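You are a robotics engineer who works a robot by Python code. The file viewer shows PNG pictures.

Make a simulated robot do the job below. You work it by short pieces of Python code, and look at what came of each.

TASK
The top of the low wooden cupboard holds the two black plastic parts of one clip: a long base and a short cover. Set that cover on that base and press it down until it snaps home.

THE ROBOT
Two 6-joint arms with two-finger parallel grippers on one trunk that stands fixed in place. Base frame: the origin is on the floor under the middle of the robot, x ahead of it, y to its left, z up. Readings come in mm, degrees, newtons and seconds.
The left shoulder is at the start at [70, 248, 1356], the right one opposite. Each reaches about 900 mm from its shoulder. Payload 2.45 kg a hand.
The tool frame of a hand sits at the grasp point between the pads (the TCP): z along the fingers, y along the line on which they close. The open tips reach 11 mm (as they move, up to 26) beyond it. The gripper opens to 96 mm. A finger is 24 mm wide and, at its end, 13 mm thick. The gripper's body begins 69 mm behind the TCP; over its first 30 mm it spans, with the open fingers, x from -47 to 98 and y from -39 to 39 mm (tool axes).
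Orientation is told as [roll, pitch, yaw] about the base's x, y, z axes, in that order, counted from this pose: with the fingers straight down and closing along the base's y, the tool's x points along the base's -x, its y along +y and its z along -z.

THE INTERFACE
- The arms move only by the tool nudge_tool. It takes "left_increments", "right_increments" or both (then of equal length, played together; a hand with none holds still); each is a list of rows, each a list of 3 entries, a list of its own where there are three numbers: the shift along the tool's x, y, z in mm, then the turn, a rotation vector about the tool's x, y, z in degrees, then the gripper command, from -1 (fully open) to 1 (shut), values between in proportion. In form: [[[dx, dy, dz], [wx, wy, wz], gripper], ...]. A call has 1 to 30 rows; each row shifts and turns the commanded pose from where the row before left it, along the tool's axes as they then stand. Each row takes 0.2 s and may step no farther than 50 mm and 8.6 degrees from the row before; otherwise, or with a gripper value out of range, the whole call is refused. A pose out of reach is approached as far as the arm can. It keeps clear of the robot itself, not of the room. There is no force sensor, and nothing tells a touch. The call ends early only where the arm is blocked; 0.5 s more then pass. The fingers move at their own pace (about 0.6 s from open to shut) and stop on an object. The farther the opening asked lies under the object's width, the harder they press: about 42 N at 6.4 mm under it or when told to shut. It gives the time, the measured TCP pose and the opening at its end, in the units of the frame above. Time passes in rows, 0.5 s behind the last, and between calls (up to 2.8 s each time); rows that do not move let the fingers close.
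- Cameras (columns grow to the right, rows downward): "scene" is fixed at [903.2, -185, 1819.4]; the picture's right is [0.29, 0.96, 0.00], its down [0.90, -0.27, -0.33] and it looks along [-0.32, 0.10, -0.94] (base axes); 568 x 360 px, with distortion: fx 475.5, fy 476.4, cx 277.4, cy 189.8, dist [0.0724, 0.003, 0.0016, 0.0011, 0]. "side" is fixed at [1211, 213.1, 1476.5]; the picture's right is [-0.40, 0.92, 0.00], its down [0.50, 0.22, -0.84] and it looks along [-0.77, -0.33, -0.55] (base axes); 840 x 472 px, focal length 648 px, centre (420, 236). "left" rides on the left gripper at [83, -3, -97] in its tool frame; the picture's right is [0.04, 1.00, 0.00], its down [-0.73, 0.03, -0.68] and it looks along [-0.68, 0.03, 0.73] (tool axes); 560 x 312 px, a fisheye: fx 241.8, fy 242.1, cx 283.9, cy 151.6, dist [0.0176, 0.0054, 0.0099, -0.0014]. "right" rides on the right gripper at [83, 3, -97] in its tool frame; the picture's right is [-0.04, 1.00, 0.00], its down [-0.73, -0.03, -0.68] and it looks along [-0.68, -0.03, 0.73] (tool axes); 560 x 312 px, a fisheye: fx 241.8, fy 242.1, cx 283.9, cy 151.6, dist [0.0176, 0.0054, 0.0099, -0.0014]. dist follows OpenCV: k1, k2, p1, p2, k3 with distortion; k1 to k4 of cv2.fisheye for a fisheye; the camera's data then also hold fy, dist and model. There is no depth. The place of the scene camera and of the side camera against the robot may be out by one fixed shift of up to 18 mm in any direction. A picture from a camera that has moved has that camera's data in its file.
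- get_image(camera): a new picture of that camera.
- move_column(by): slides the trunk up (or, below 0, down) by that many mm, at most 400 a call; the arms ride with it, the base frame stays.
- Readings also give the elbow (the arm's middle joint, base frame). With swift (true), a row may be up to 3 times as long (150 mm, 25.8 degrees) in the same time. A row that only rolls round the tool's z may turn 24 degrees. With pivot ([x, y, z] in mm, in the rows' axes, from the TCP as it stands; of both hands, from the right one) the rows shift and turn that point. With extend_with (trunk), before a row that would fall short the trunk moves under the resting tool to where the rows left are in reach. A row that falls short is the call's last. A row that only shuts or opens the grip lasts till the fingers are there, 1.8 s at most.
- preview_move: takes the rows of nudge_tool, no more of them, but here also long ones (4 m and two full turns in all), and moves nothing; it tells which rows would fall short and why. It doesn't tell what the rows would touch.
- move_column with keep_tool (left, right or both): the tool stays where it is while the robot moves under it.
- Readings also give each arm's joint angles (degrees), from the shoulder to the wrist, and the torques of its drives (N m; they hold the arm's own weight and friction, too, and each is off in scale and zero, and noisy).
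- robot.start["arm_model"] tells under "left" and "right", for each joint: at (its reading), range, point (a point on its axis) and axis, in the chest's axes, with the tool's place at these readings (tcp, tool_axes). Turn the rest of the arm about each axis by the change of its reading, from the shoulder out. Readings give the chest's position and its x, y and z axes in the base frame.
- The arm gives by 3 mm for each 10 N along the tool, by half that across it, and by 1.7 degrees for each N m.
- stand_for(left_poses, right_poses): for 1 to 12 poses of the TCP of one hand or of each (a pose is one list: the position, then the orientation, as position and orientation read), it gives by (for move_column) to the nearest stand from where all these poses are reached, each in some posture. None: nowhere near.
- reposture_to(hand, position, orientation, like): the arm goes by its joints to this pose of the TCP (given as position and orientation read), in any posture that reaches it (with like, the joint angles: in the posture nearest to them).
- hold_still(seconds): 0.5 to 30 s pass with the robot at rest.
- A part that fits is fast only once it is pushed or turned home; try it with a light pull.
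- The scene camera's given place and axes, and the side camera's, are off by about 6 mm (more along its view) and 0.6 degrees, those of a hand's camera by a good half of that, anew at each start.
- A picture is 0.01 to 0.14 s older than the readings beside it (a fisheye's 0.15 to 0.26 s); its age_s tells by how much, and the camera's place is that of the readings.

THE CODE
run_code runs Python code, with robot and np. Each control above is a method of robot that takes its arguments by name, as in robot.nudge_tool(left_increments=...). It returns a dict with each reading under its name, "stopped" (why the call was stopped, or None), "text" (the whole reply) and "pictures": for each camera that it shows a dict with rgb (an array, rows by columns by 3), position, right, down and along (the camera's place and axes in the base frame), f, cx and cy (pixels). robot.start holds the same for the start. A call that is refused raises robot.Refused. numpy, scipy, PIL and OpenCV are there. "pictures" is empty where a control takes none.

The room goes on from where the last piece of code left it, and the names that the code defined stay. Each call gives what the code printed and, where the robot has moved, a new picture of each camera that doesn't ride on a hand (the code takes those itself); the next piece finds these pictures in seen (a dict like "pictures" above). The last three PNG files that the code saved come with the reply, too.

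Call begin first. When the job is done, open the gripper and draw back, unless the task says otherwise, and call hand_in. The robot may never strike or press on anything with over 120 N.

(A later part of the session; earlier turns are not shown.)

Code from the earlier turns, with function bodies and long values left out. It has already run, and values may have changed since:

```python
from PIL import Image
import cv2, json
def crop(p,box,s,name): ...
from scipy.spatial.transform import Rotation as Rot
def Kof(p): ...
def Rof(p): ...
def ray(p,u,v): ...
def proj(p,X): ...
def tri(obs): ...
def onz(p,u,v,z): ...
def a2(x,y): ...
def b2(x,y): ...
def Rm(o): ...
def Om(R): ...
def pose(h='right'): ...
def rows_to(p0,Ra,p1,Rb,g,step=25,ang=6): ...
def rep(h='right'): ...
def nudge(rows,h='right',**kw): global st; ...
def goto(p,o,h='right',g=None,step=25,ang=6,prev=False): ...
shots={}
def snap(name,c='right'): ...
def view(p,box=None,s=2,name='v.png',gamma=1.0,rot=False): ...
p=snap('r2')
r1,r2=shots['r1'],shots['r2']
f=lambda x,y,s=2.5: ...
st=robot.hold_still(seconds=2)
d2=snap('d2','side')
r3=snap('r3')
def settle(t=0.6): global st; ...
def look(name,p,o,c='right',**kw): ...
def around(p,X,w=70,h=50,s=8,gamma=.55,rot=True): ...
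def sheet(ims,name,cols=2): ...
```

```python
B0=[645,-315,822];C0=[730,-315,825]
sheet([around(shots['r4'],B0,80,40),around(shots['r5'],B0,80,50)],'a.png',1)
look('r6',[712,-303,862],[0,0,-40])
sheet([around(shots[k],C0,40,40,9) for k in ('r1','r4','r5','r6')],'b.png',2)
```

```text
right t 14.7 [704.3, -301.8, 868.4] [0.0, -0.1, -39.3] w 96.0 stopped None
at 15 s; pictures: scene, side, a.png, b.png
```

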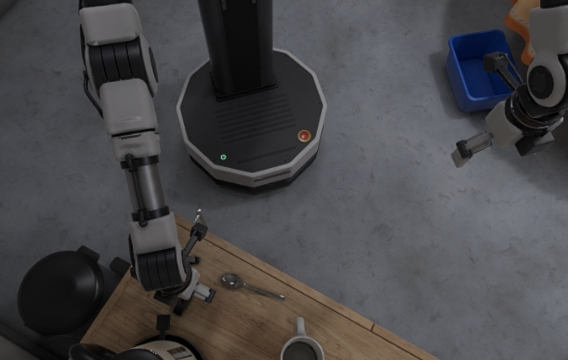

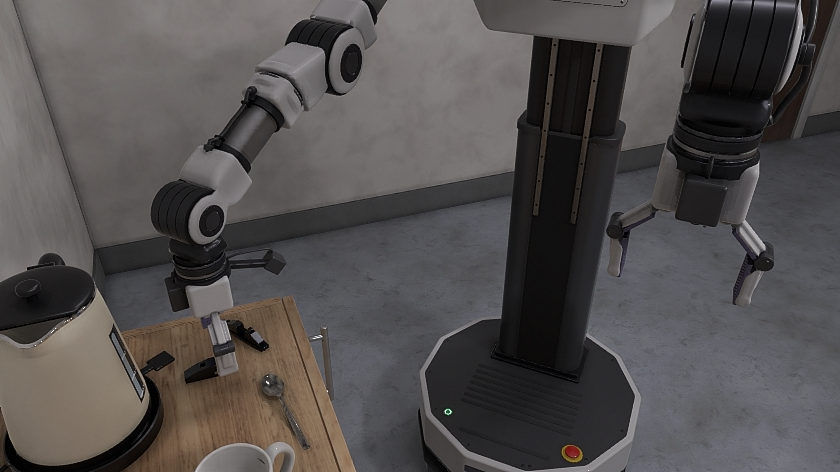

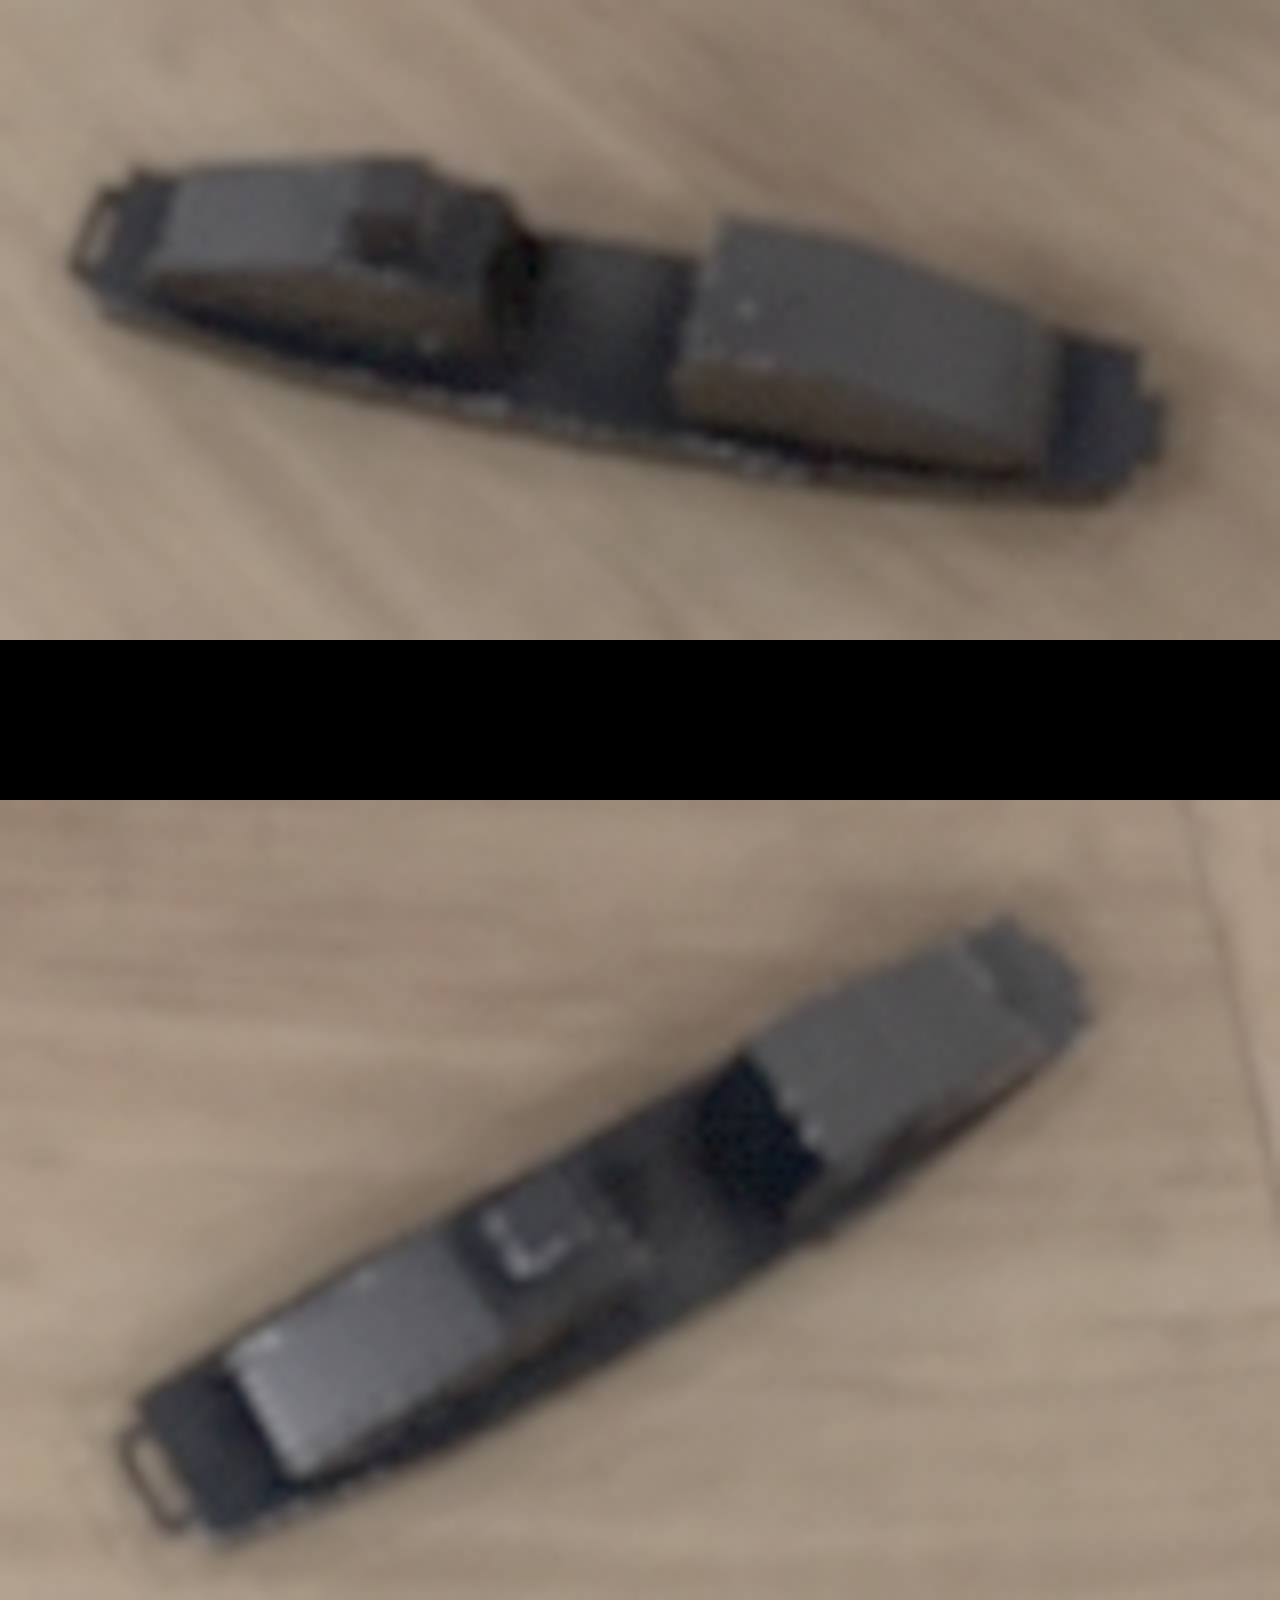

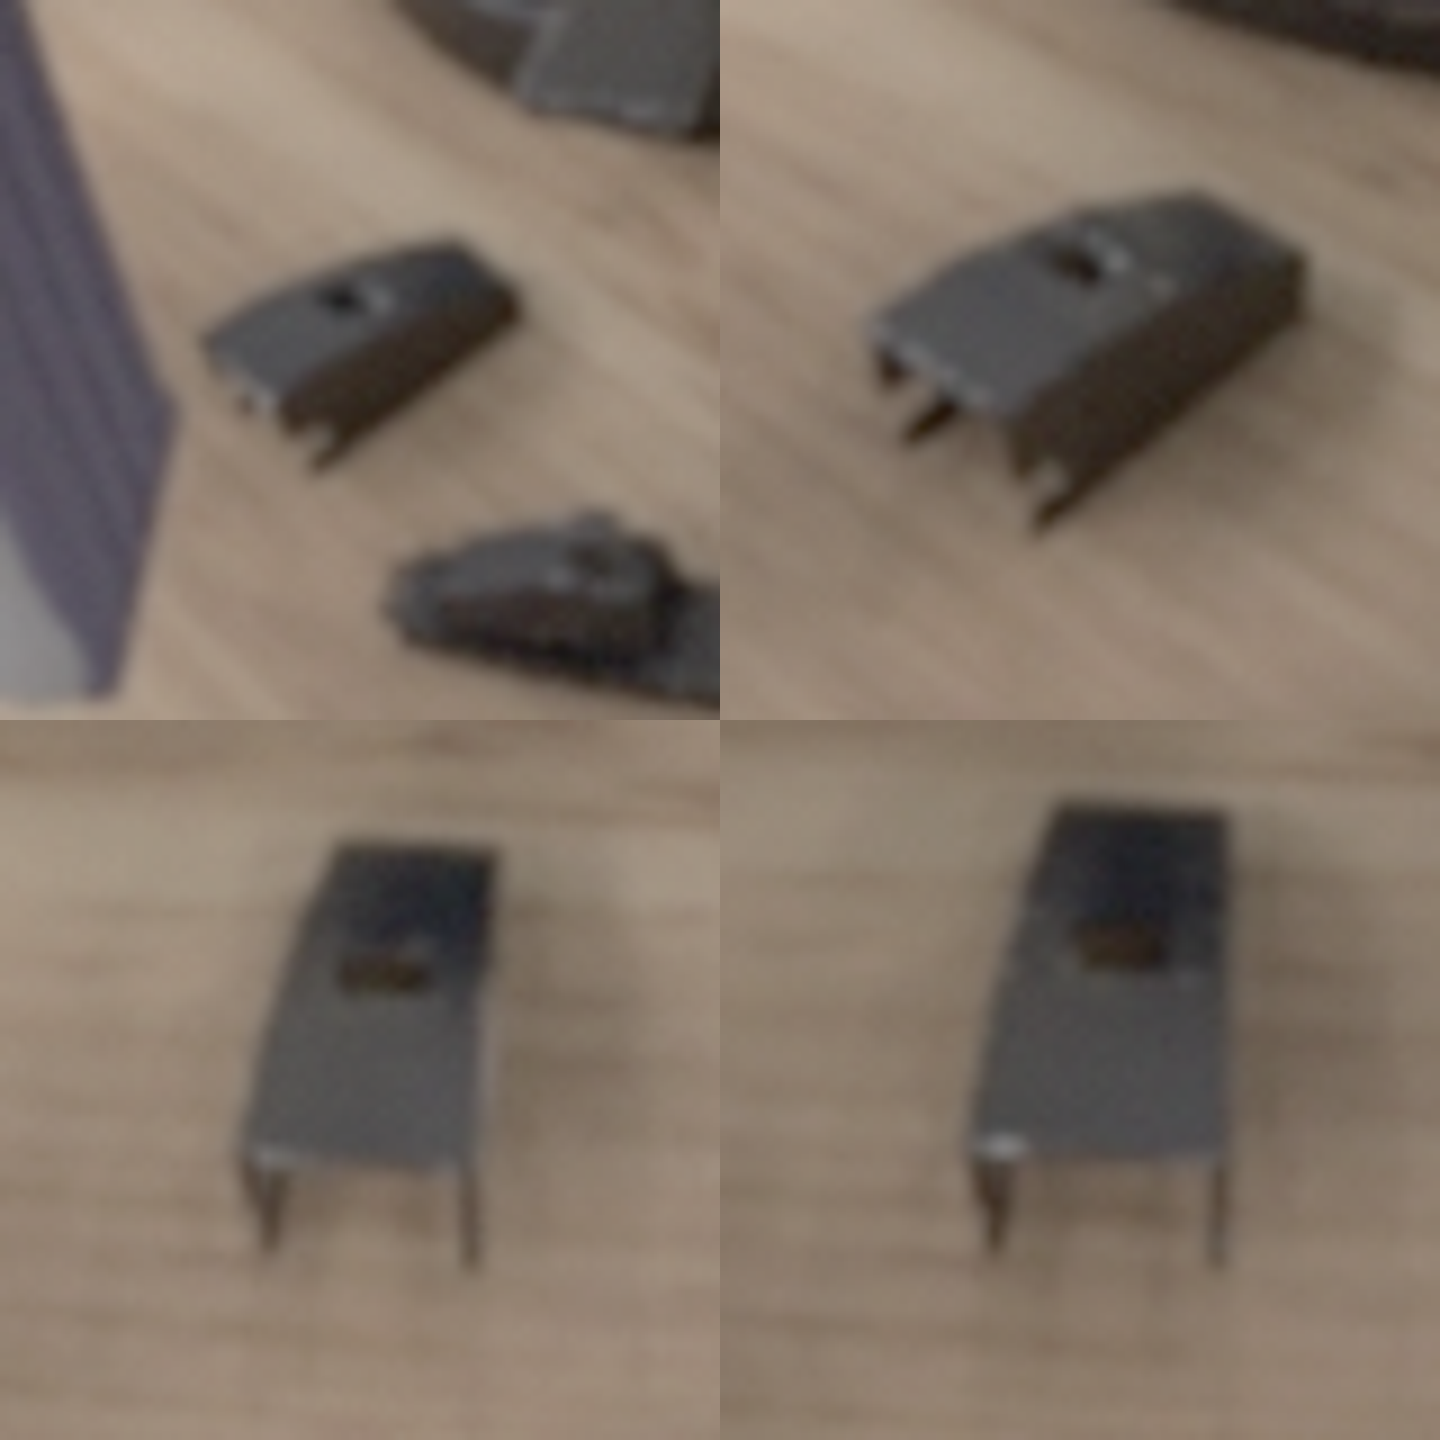

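```python
print(st['text'])
goto([680,-300,900],[0,0,-40])
st=robot.move_column(by=-200,keep_tool='right');print(st['text'])
```

```text
time_s: 15.3
left_position: [680.6, 247.9, 1130.8]
left_orientation: [0.0, 0.1, 0.0]
left_grip_width: 96.0
left_joint angles: [119.5, 0.0, 0.0, 68.6, 0.1, -50.7, -0.1]
left_joint torques: [23.2, -0.53, 1.07, -6.93, -0.06, -0.17, -0.13]
left_elbow: [410.6, 248.9, 1514.1]
right_position: [704.5, -301.8, 868.4]
right_orientation: [0.0, 0.0, -39.3]
right_grip_width: 96.0
right_joint angles: [68.1, 4.5, 0.0, 4.2, 1.9, -63.7, 34.3]
right_joint torques: [28.72, 1.45, 0.47, -8.8, 0.09, 0.09, 0.23]
right_elbow: [406.5, -277.4, 1186.9]
trunk travel left (down, up): [-840.0, 0.0]
chest position: [6.9, -0.0, 1356.2]
chest axes: [[1.0, 0.0, -0.0051], [0.0, 1.0, 0.0002], [0.0051, -0.0002, 1.0]]
right t 16.7 [676.9, -300.0, 901.3] [0.0, 0.1, -40.1] w 96.0 stopped None
time_s: 20.4
left_position: [678.8, 248.6, 931.9]
left_orientation: [0.0, 0.1, 0.0]
left_grip_width: 96.0
left_joint angles: [119.5, 0.0, 0.0, 68.4, 0.1, -50.9, -0.1]
left_joint torques: [23.81, -1.56, 0.89, -6.24, -0.03, -0.04, -0.24]
left_elbow: [413.3, 249.9, 1315.9]
right_position: [676.5, -300.0, 901.4]
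right_orientation: [0.0, 0.1, -40.1]
right_grip_width: 96.0
right_joint angles: [116.4, 5.7, 0.0, 67.7, -3.3, -48.5, 37.1]
right_joint torques: [28.41, -1.16, 0.14, -8.57, 0.16, 0.04, 0.17]
right_elbow: [419.9, -283.9, 1293.3]
trunk travel left (down, up): [-640.0, 200.0]
chest position: [5.7, 0.1, 1154.6]
chest axes: [[1.0, 0.0, -0.005], [0.0, 1.0, 0.0002], [0.005, -0.0002, 1.0]]
at 20 s; pictures: scene, side
```

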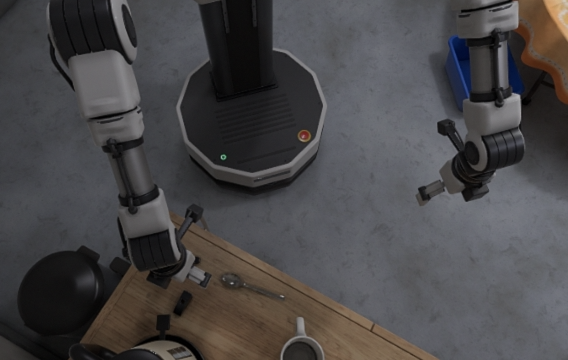

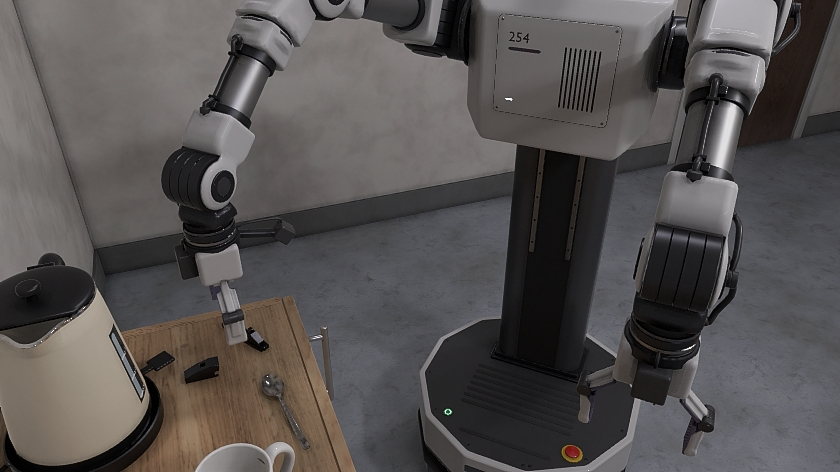

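```python
look('c1',[722,-308,865],[0,0,-40],ang=8)
look('c2',[715,-300,868],[0,0,-90],ang=8)
look('b1',[640,-315,865],[0,0,-102],ang=8)
look('b2',[650,-305,865],[0,0,-55],ang=8)
look('b3',[650,-305,862],[0,0,-12],ang=8)
look('b4',[650,-300,862],[0,0,35],ang=8)
look('b5',[646,-305,862],[0,0,78],ang=8)
look('b6',[655,-260,862],[0,0,78],ang=8)
sheet([around(shots[k],B0,85,70,4) for k in ('b1','b2','b3','b4','b5','b6')],'a.png',2)
sheet([around(shots[k],C0,40,40,8) for k in ('c1','c2','b3','b4','b5','b6')],'b.png',3)
```

```text
right t 21.8 [723.3, -309.5, 865.0] [-0.1, 0.2, -40.1] w 96.0 stopped None
right t 24.3 [715.2, -300.1, 867.6] [-0.1, 0.0, -90.1] w 96.0 stopped None
right t 26.2 [638.7, -312.9, 863.3] [0.3, 0.0, -102.1] w 96.0 stopped None
right t 29.1 [651.3, -307.2, 865.9] [0.3, -0.2, -55.1] w 96.0 stopped None
right t 31.2 [649.9, -303.2, 862.5] [-0.3, 0.2, -11.7] w 96.0 stopped None
right t 33.5 [651.0, -300.5, 861.5] [0.1, 0.1, 35.2] w 96.0 stopped None
right t 35.7 [645.4, -305.8, 861.8] [0.0, -0.1, 78.0] w 96.0 stopped None
right t 37.2 [654.8, -259.4, 861.1] [0.1, 0.2, 77.9] w 96.0 stopped None
at 38 s; pictures: scene, side, a.png, b.png
```

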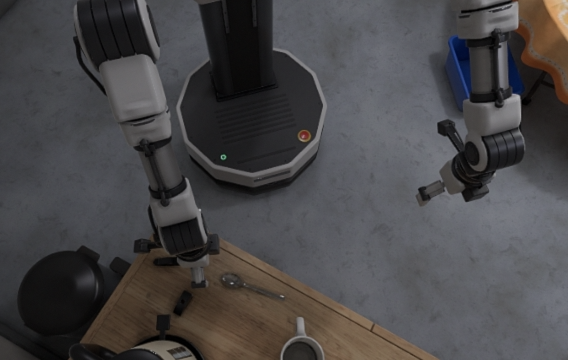

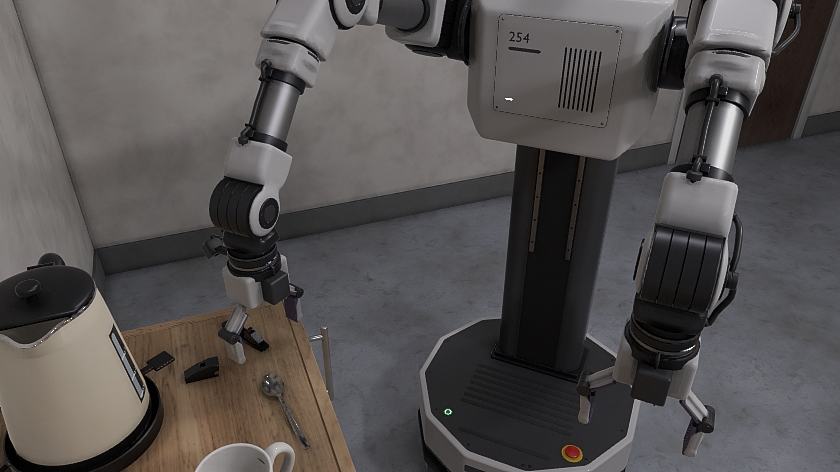

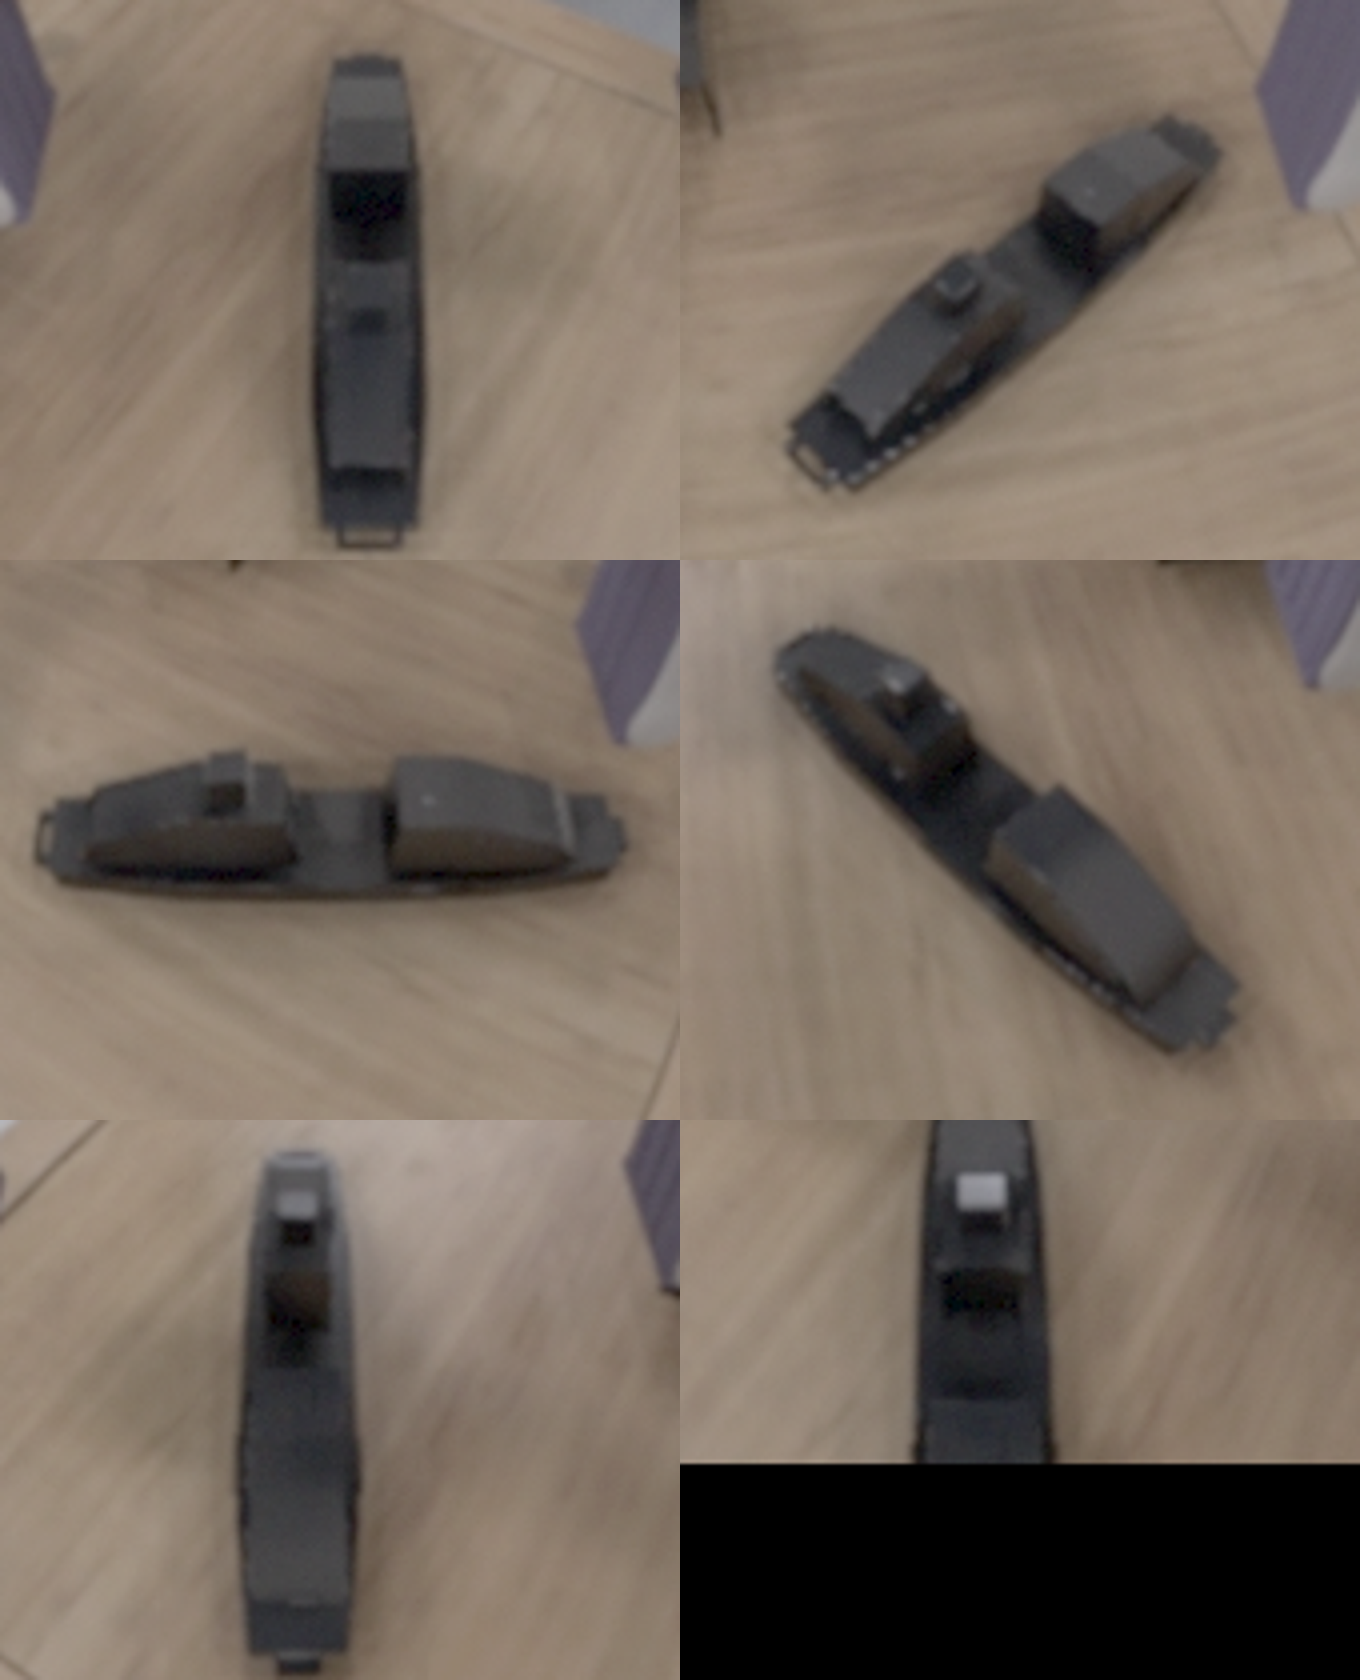

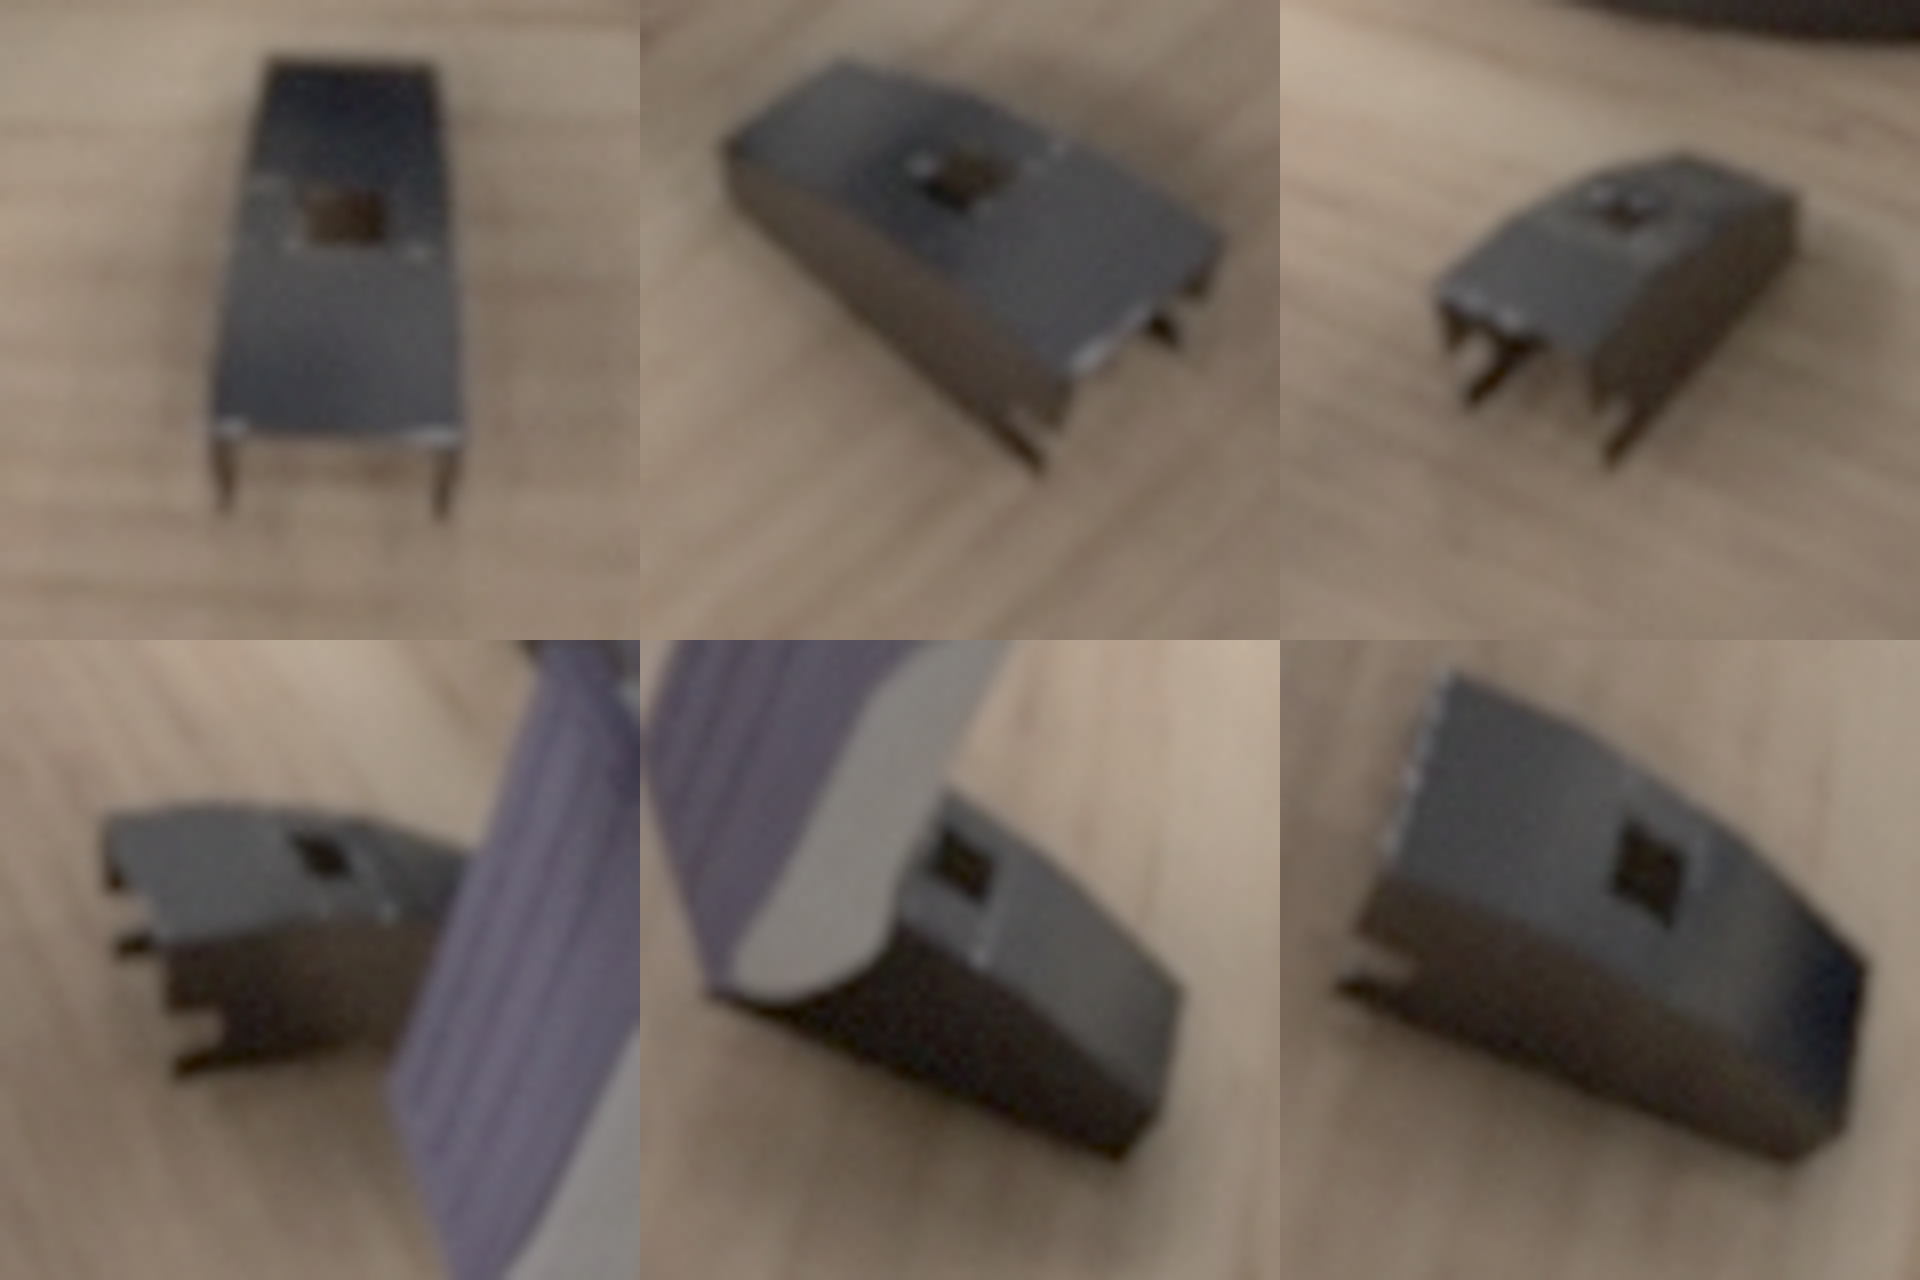

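```python
from scipy.optimize import least_squares
def inv(k,X,w,h,s,x,y):
    u,v=proj(shots[k],X)[0];u=int(round(u));v=int(round(v))
    return (u-w+(2*w*s-x)/s-.5, v-h+(2*h*s-y)/s-.5)
KB={'post':dict(b2=(276,277),b3=(228,208),b4=(220,120),b5=(297,83),b6=(302,71)),
'loop':dict(b1=(369,545),b2=(128,468),b3=(40,280)),
'tab':dict(b3=(626,272),b4=(544,470),b5=(299,550)),
'bigL':dict(b1=(328,168),b2=(362,183),b3=(397,198),b4=(377,226)),
'bigR':dict(b1=(408,168),b2=(415,225),b3=(397,255),b4=(315,275)),
'plA':dict(b1=(322,527),b2=(110,424),b3=(57,240)),
'plB':dict(b1=(418,527),b2=(168,490),b3=(52,316)),
'plC':dict(b2=(487,116),b3=(607,236),b4=(558,428),b5=(247,532)),
'plD':dict(b2=(540,152),b3=(612,308),b4=(497,490),b5=(348,532)),
}
KC={'hole':dict(c1=(343,215),c2=(325,180),b3=(342,210),b4=(320,216),b5=(323,226),b6=(368,233)),
'ttl':dict(c1=(212,432),c2=(425,375),b3=(156,295),b4=(103,178),b6=(170,35)),
'ttr':dict(c1=(463,438),c2=(583,240),b3=(315,350),b4=(163,310),b6=(108,235)),
'tbl':dict(c1=(226,515),c2=(405,472),b3=(185,408),b4=(115,313)),
'tbr':dict(c1=(442,520),c2=(542,345),b3=(327,470),b4=(175,440),b6=(55,348)),
'ltl':dict(c1=(268,60),c2=(82,148),b3=(405,152),b5=(545,350),b6=(588,325)),
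'ltr':dict(c1=(437,64),c2=(203,60),b3=(520,195),b5=(520,470),b6=(565,490)),
'lbr':dict(b3=(520,245),b5=(482,522),b6=(515,525))}
OBS={n:{k:inv(k,B0,85,70,4,*xy) for k,xy in d.items()} for n,d in KB.items()}
OBS.update({n:{k:inv(k,C0,40,40,8,*xy) for k,xy in d.items()} for n,d in KC.items()})
X0={}
for n,d in OBS.items():
    X,e=tri([(shots[k],*uv) for k,uv in d.items()]);X0[n]=X;print(n,X,e)
for k in ('c1','b1','b3','b6'):
    p=shots[k];t,R=p['tcp'];print(k,R.T@(p['position']-t),(R.T@Rof(p)).ravel())
def adj(p,he):
    q=dict(p);R=Rof(p);q['position']=p['position']+R@he[:3];R2=R@Rot.from_rotvec(np.radians(he[3:6])).as_matrix()
    q['right'],q['down'],q['along']=R2.T;return q
names=list(OBS)
def res(x):
    he=x[:6];r=[he[:3]/3*0.5,he[3:]/0.35*0.5];cams={k:adj(shots[k],he) for k in shots if shots[k].get('model')=='fisheye'}
    for i,n in enumerate(names):
        for k,uv in OBS[n].items(): r.append(proj(cams[k],x[6+3*i:9+3*i])[0]-uv)
    return np.concatenate(r)
sol=least_squares(res,np.r_[np.zeros(6),np.concatenate([X0[n] for n in names])],loss='soft_l1')
print(sol.x[:6],np.std(sol.fun))
X1={n:sol.x[6+3*i:9+3*i] for i,n in enumerate(names)}
for n in names:print(n,X1[n])
```

```text
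post [ 644.33 -295.74  850.03] [0.68 1.51 0.77 1.35 1.6 ]
loop [ 651.93 -267.48  828.03] [0.39 0.56 0.4 ]
tab [ 628.67 -357.09  831.04] [0.56 1.71 1.18]
bigL [ 644.35 -320.93  843.84] [0.3  0.97 1.36 0.75]
bigR [ 633.36 -317.43  845.17] [0.58 1.04 1.21 0.34]
plA [ 657.7  -271.18  829.7 ] [0.44 0.61 0.45]
plB [ 644.95 -268.29  828.21] [0.61 0.88 0.73]
plC [ 630.87 -353.58  836.63] [5.79 1.6  2.72 8.86]
plD [ 628.27 -355.03  824.78] [3.27 2.7  3.88 7.22]
hole [ 726.41 -315.11  841.33] [1.21 2.37 2.26 1.59 2.5  1.25]
ttl [ 719.17 -295.24  841.81] [0.55 2.2  2.31 1.57 1.38]
ttr [ 706.42 -307.93  841.74] [0.87 1.9  2.37 2.07 1.39]
tbl [ 721.62 -297.96  823.23] [0.6  1.73 1.33 1.75]
tbr [ 709.01 -309.99  823.41] [0.79 2.13 1.75 1.27 1.56]
ltl [ 749.78 -328.16  830.62] [0.93 2.05 1.76 2.37 1.57]
ltr [ 739.1  -338.69  830.7 ] [0.87 2.04 1.87 2.46 1.45]
lbr [ 735.31 -338.88  825.9 ] [0.78 1.62 2.08]
c1 [ 82.54   5.46 -95.85] [-0.04 -0.73 -0.68  1.   -0.03 -0.03  0.   -0.68  0.73]
b1 [ 83.     4.31 -98.59] [-0.04 -0.73 -0.68  1.   -0.03 -0.03 -0.   -0.68  0.74]
b3 [ 81.04   1.94 -97.09] [-0.04 -0.73 -0.68  1.   -0.03 -0.03  0.   -0.68  0.73]
b6 [ 82.25   3.3  -98.84] [-0.04 -0.73 -0.68  1.   -0.03 -0.03 -0.   -0.68  0.73]
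[-0.01  2.41 -7.92 -0.08 -0.15  0.47] 2.765337970049076
post [ 644.55 -295.56  852.25]
loop [ 652.46 -265.91  829.59]
tab [ 627.43 -359.49  832.4 ]
bigL [ 644.13 -321.46  846.21]
bigR [ 632.62 -317.97  847.35]
plA [ 658.45 -269.81  831.37]
plB [ 645.09 -266.58  830.  ]
plC [ 633.57 -357.93  833.66]
plD [ 623.98 -355.68  829.71]
hole [ 728.2  -316.67  844.24]
ttl [ 720.52 -295.84  844.93]
ttr [ 707.16 -308.88  844.86]
tbl [ 722.3  -297.94  826.56]
tbr [ 709.76 -310.99  825.89]
ltl [ 752.18 -330.39  833.16]
ltr [ 740.93 -341.16  833.39]
lbr [ 739.26 -341.83  827.32]
at 38 s; pictures: none, as the robot has not moved
```

```python
for i in range(3):
    r=robot.get_image(camera='right');p=r['pictures']['right']
    print({k:v for k,v in r.items() if k in('time_s','right_position','right_orientation')},p['position'],p['age_s'])
print(r['text'])
for k,p in shots.items():
    if p.get('model')=='fisheye':
        t,R=p['tcp'];print(k,t,R.T@(p['position']-t),p['position']-(t+R@[83,3,-97]),np.degrees(Rot.from_matrix((R.T@Rof(p))@(shots['r1']['tcp'][1].T@Rof(shots['r1'])).T).as_rotvec()))
```

```text
{} [ 634.4 -339.7  959.3] 0.219
{} [ 634.4 -339.7  959.3] 0.219
{} [ 634.4 -339.7  959.3] 0.219
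taken
r1 [ 586.7 -389.8  963.7] [ 81.49   3.27 -99.01] [1.51 0.28 2.01] [-0. -0. -0.]
r2 [ 640.9 -386.   884.1] [ 81.62   3.4  -97.56] [1.37 0.41 0.56] [-0.07  0.04  0.03]
r3 [ 641. -386.  884.] [ 81.79   3.4  -97.51] [1.21 0.41 0.51] [-0.07 -0.05  0.03]
r4 [ 653.8 -314.5  880.8] [ 82.4    3.01 -97.09] [0.6  0.01 0.09] [-0.11 -0.09 -0.12]
r5 [ 691.5 -299.7  879.6] [ 82.53   3.54 -97.11] [0.7  0.13 0.11] [-0.11  0.07 -0.08]
r6 [ 704.5 -301.8  868.4] [ 81.96   2.57 -97.3 ] [ 0.53 -0.99  0.3 ] [-0.02 -0.06 -0.08]
c1 [ 723.6 -309.5  865.2] [ 82.54   5.46 -95.85] [ 1.93  1.59 -1.15] [ 0.11 -0.06 -0.03]
c2 [ 715.2 -300.1  867.7] [ 83.42   5.31 -97.26] [2.31 0.43 0.26] [-0.22 -0.12  0.05]
b1 [ 638.7 -312.7  863.8] [ 83.     4.31 -98.59] [ 1.28 -0.27  1.59] [-0.06  0.01 -0.1 ]
b2 [ 651.3 -307.2  865.9] [ 81.98   5.02 -97.36] [2.24 0.32 0.38] [ 0.02  0.01 -0.12]
b3 [ 649.8 -303.2  862.4] [ 81.04   1.94 -97.09] [ 1.69 -1.44  0.08] [-0.01 -0.16 -0.11]
b4 [ 651.3 -300.4  861.4] [ 81.38   3.22 -96.65] [ 1.2   1.11 -0.35] [-0.04 -0.12  0.01]
b5 [ 645.5 -305.7  861.9] [ 83.89   4.27 -97.05] [-1.43 -0.61  0.05] [-0.19 -0.05 -0.13]
b6 [ 654.9 -259.8  860.6] [ 82.25   3.3  -98.84] [-0.13  0.79  1.85] [-0.09 -0.08  0.03]
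at 38 s; pictures: none, as the robot has not moved
```

```python
OBS['plC']['b5'],OBS['plD']['b5']=OBS['plD']['b5'],OBS['plC']['b5']
sol=least_squares(res,np.r_[np.zeros(6),np.concatenate([X0[n] for n in names])],loss='soft_l1')
he0=sol.x[:6];print(he0,np.std(sol.fun))
X1={n:sol.x[6+3*i:9+3*i] for i,n in enumerate(names)}
from scipy import ndimage as ndi
def sample(img,uv,order=1): return ndi.map_coordinates(img,[uv[:,1],uv[:,0]],order=order,mode='constant',cval=np.nan if order==1 else 0)
def woodmask(p):
    a=cv2.GaussianBlur(p['rgb'].astype(np.float32),(0,0),1.0)
    m=(a[...,0]-a[...,2]>0.16*a[...,0])&(a[...,0]>85)&(a[...,1]>0.72*a[...,0])
    return ndi.binary_erosion(m,iterations=4)
gx,gy=np.meshgrid(np.arange(540,800,0.5),np.arange(-440,-180,0.5),indexing='ij')
def ortho(p,z):
    uv=proj(p,np.c_[gx.ravel(),gy.ravel(),np.full(gx.size,z)])
    g=np.log(p['rgb'].astype(float).mean(2)+1)
    o=sample(g,uv).reshape(gx.shape);m=sample(woodmask(p).astype(float),uv).reshape(gx.shape)>0.99
    o=np.where(m,o,0);mf=m.astype(float)
    hp=ndi.gaussian_filter(o,1.2)/(ndi.gaussian_filter(mf,1.2)+1e-6)-ndi.gaussian_filter(o,7)/(ndi.gaussian_filter(mf,7)+1e-6)
    return np.where(m,hp,0),m
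ims=[]
for k in ('c1','c2','b1','b3','b5','b6'):
    o,m=ortho(adj(shots[k],he0),825);ims.append(Image.fromarray(np.clip(128+o*2500,0,255).astype(np.uint8)).convert('RGB'))
sheet(ims,'a.png',3)
```

```text
[ 0.07  2.64 -8.21 -0.16 -0.23  0.46] 1.1225578205957807
at 38 s; pictures: a.png
```

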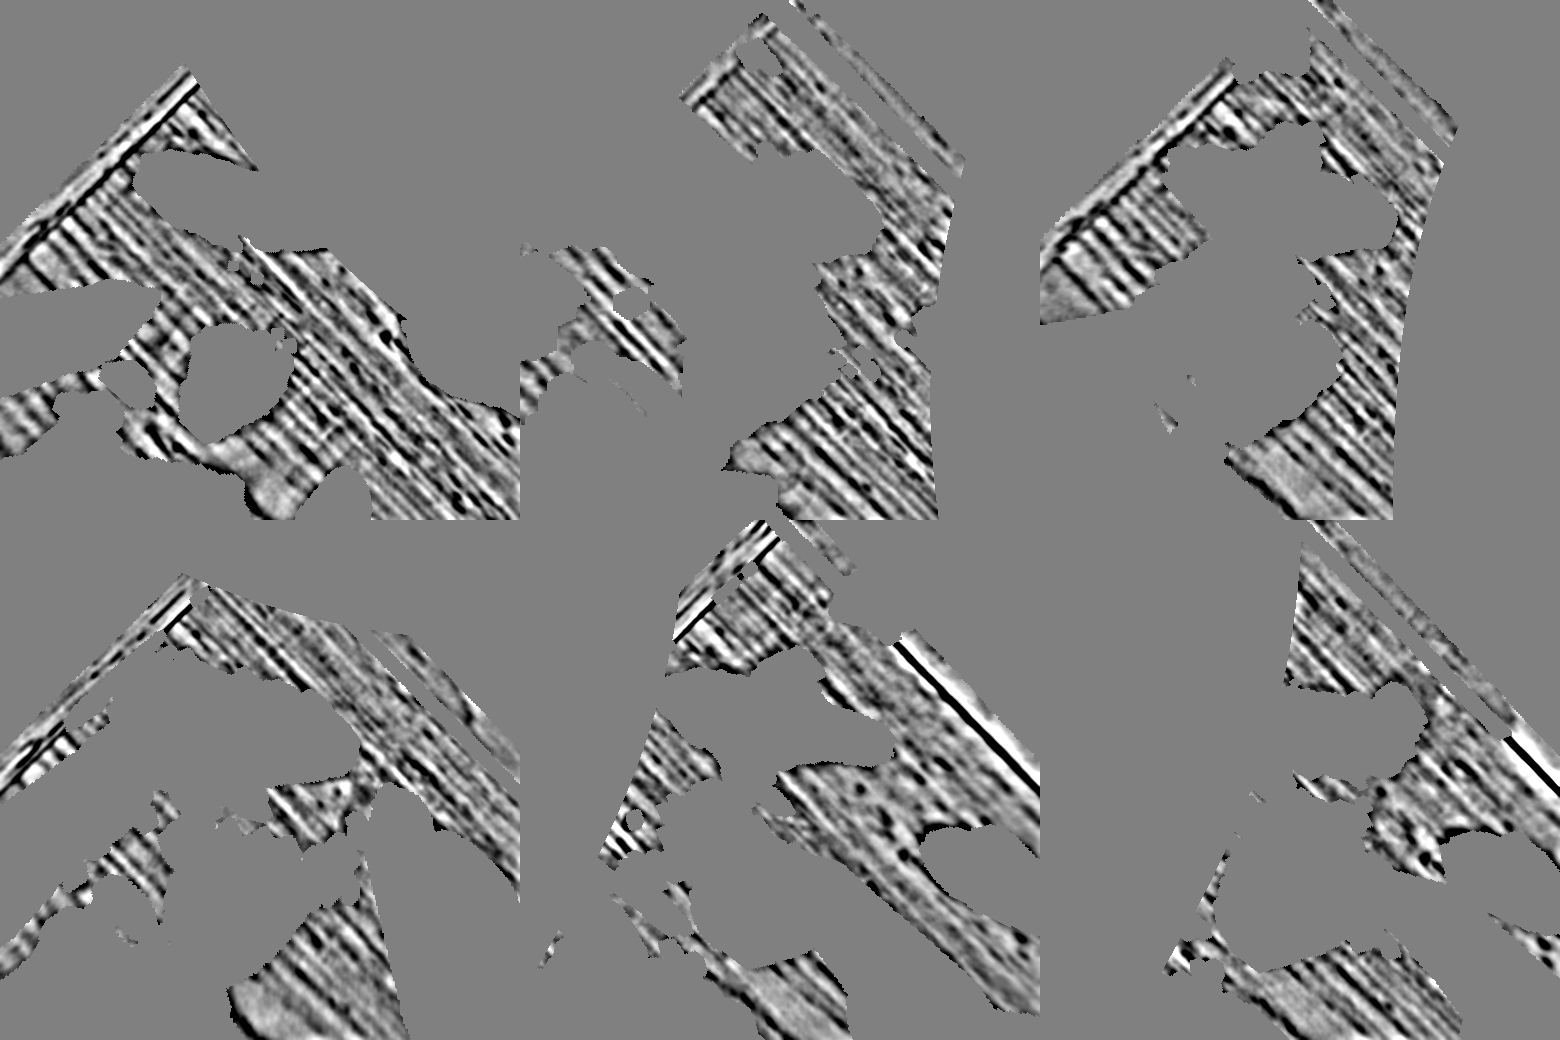

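```python
def woodmask(p):
    a=cv2.GaussianBlur(p['rgb'].astype(np.float32),(0,0),1.0)
    m=(a[...,0]-a[...,2]>0.12*a[...,0])&(a[...,0]>58)&(a[...,1]>0.68*a[...,0])&(a[...,1]>a[...,2])
    m=ndi.binary_erosion(m,iterations=4)
    m[250:]=False
    return m
def prep(p):
    if 'g' not in p:
        p['g']=np.log(p['rgb'].astype(float).mean(2)+1);p['m']=woodmask(p).astype(float)
gx,gy=np.meshgrid(np.arange(540,800,0.6),np.arange(-440,-170,0.6),indexing='ij')
# table region
ontab=((gx-531)+(gy+305)>8)&((gx-531)-(gy+305)>-6)&(np.hypot(gx-880,gy+375)>135)
def ortho(p,z,s1=1.2,s2=6):
    prep(p)
    uv=proj(p,np.c_[gx.ravel(),gy.ravel(),np.full(gx.size,z)])
    o=sample(p['g'],uv).reshape(gx.shape);m=(sample(p['m'],uv).reshape(gx.shape)>0.99)&ontab
    o=np.where(m,o,0);mf=m.astype(np.float32);o=o.astype(np.float32)
    gb=lambda a,s:cv2.GaussianBlur(a,(0,0),s)
    w=gb(mf,s2)
    hp=gb(o,s1)/(gb(mf,s1)+1e-6)-gb(o,s2)/(w+1e-6)
    m=m&(w>0.85)
    return np.where(m,hp,0),m
for k in shots: prep(shots[k])
VK=['r2','r4','r5','r6','c1','c2','b1','b2','b3','b4','b5','b6']
# patch matches between views
def matches(cams,z,keys,ps=20,sr=7,stride=22,pairs=None):
    O={k:ortho(cams[k],z) for k in keys};M=[]
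    for a in range(len(keys)):
        for b in range(a+1,len(keys)):
            ka,kb=keys[a],keys[b]
            if pairs and not pairs(ka,kb):continue
            oa,ma=O[ka];ob,mb=O[kb]
            both=cv2.erode((ma&mb).astype(np.uint8),np.ones((ps*2-9,ps*2-9),np.uint8))>0
            for i in range(ps+sr,gx.shape[0]-ps-sr,stride):
                for j in range(ps+sr,gx.shape[1]-ps-sr,stride):
                    if not both[i,j]:continue
                    c=cv2.matchTemplate(ob[i-ps-sr:i+ps+sr+1,j-ps-sr:j+ps+sr+1],oa[i-ps:i+ps+1,j-ps:j+ps+1],cv2.TM_CCOEFF_NORMED)
                    y,x=np.unravel_index(c.argmax(),c.shape)
                    if c.max()<0.7 or min(x,y)<1 or max(x,y)>2*sr-1:continue
                    w=c[y-1:y+2,x-1:x+2].astype(float);g=np.array([w[2,1]-w[0,1],w[1,2]-w[1,0]])/2
                    H=-np.array([[w[2,1]+w[0,1]-2*w[1,1],(w[2,2]+w[0,0]-w[0,2]-w[2,0])/4],[0,w[1,2]+w[1,0]-2*w[1,1]]]);H[1,0]=H[0,1]
                    ev,V=np.linalg.eigh(H)
                    if ev[0]<=0.001:continue
                    d=np.linalg.solve(H,g)
                    if np.abs(d).max()>1.5:continue
                    d=(d+[y-sr,x-sr])*0.6
                    Xa=np.array([gx[i,j],gy[i,j],z]);Xb=Xa+[d[0],d[1],0]
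                    Wt=np.diag(np.sqrt(ev/0.15).clip(0,1))@V.T
                    M.append((ka,kb,proj(cams[ka],Xa)[0],proj(cams[kb],Xb)[0],Wt))
    return M
def camray(p,uv):
    return Rof(p).T@ray(p,*uv)[1]
def mkcam(k,he,d):
    q=adj(shots[k],he);q['position']=q['position']+d[:3];R=Rot.from_rotvec(np.radians(d[3:])).as_matrix()@Rof(q)
    q['right'],q['down'],q['along']=R.T;return q
he=he0.copy();z0=825.5;dv={k:np.zeros(6) for k in VK};XP=dict(X1)
import time
for it in range(3):
    t=time.time()
    cams={k:mkcam(k,he,dv[k]) for k in VK}
    M=matches(cams,z0,VK)
    ia=np.array([VK.index(m[0]) for m in M]);ib=np.array([VK.index(m[1]) for m in M])
    da=np.array([camray(shots[m[0]],m[2]) for m in M]);db=np.array([camray(shots[m[1]],m[3]) for m in M]);W=np.array([m[4] for m in M])
    nv=len(VK)
    def res2(x):
        he=x[:6];z=x[6];D=x[7:7+6*nv].reshape(nv,6);XX=x[7+6*nv:].reshape(-1,3)
        cs=[mkcam(k,he,D[i]) for i,k in enumerate(VK)];Ps=np.array([c['position'] for c in cs]);Rs=np.array([Rof(c) for c in cs])
        def hit(i,d):
            w=np.einsum('nij,nj->ni',Rs[i],d);return Ps[i,:2]+w[:,:2]*((z-Ps[i,2])/w[:,2])[:,None]
        r=[np.einsum('nij,nj->ni',W,hit(ia,da)-hit(ib,db)).ravel()/0.25,he[:3]/5,he[3:]/0.4,(D[:,:3]/0.9).ravel(),(D[:,3:]/0.12).ravel()]
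        for i,n in enumerate(names):
            for k,uv in OBS[n].items(): r.append((proj(cs[VK.index(k)],XX[i])[0]-uv)/0.7)
        return np.concatenate(r)
    sol=least_squares(res2,np.r_[he,z0,np.concatenate([dv[k] for k in VK]),np.concatenate([XP[n] for n in names])],loss='soft_l1',max_nfev=15)
    x=sol.x;he=x[:6];z0=x[6];dv={k:x[7+6*i:13+6*i] for i,k in enumerate(VK)};XP={n:x[7+6*nv+3*i:10+6*nv+3*i] for i,n in enumerate(names)}
    print(len(M),he,z0,np.median(np.abs(sol.fun[:2*len(M)]))*0.25,time.time()-t)
for k in VK:print(k,dv[k])
for n in names:print(n,XP[n])
cams={k:mkcam(k,he,dv[k]) for k in VK}
```

```text
1797 [-0.41  0.   10.89 -0.36 -0.37  0.05] 830.6745791946455 0.05108592101835509 10.29720401763916
1284 [ 0.43 -0.67 -0.68 -0.35 -0.33 -0.01] 824.4913845705382 0.04616423687263192 6.265496492385864
1665 [ 0.22  2.69  2.64 -0.33 -0.37 -0.  ] 832.2603592244367 0.04160819362665946 7.329179525375366
r2 [ 1.82  8.54 -1.64 -0.03  0.02  0.02]
r4 [ 1.33  1.77 -1.25 -0.04 -0.09 -0.01]
r5 [-2.04 -0.36 -0.99 -0.    0.04 -0.07]
r6 [-3.83  0.48  0.36  0.12  0.05 -0.04]
c1 [-5.81 -0.6   1.13  0.04  0.   -0.04]
c2 [-5.88 -0.9   0.24  0.14  0.18  0.06]
b1 [ 1.91 -0.12 -0.07 -0.02 -0.07 -0.02]
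b2 [ 0.5  -0.12  0.2  -0.   -0.03  0.04]
b3 [ 1.04  1.42  0.05 -0.02 -0.05  0.  ]
b4 [-0.52 -1.05  0.71 -0.08 -0.01  0.07]
b5 [ 1.7   0.43  0.65  0.17 -0.04 -0.06]
b6 [-0.38 -3.76 -0.36  0.1   0.15  0.04]
post [ 645.51 -296.56  856.2 ]
loop [ 652.37 -269.53  836.47]
tab [ 631.18 -354.48  837.29]
bigL [ 645.38 -320.58  850.01]
bigR [ 634.92 -317.18  851.27]
plA [ 657.78 -272.99  838.09]
plB [ 645.79 -270.24  836.68]
plC [ 637.55 -353.79  837.64]
plD [ 625.86 -350.34  837.2 ]
hole [ 720.77 -315.41  849.91]
ttl [ 713.66 -296.66  850.16]
ttr [ 701.65 -308.55  850.11]
tbl [ 715.34 -298.76  833.49]
tbr [ 703.93 -310.42  833.2 ]
ltl [ 742.27 -327.39  840.25]
ltr [ 732.15 -337.15  840.54]
lbr [ 731.74 -337.46  833.95]
at 38 s; pictures: none, as the robot has not moved
```

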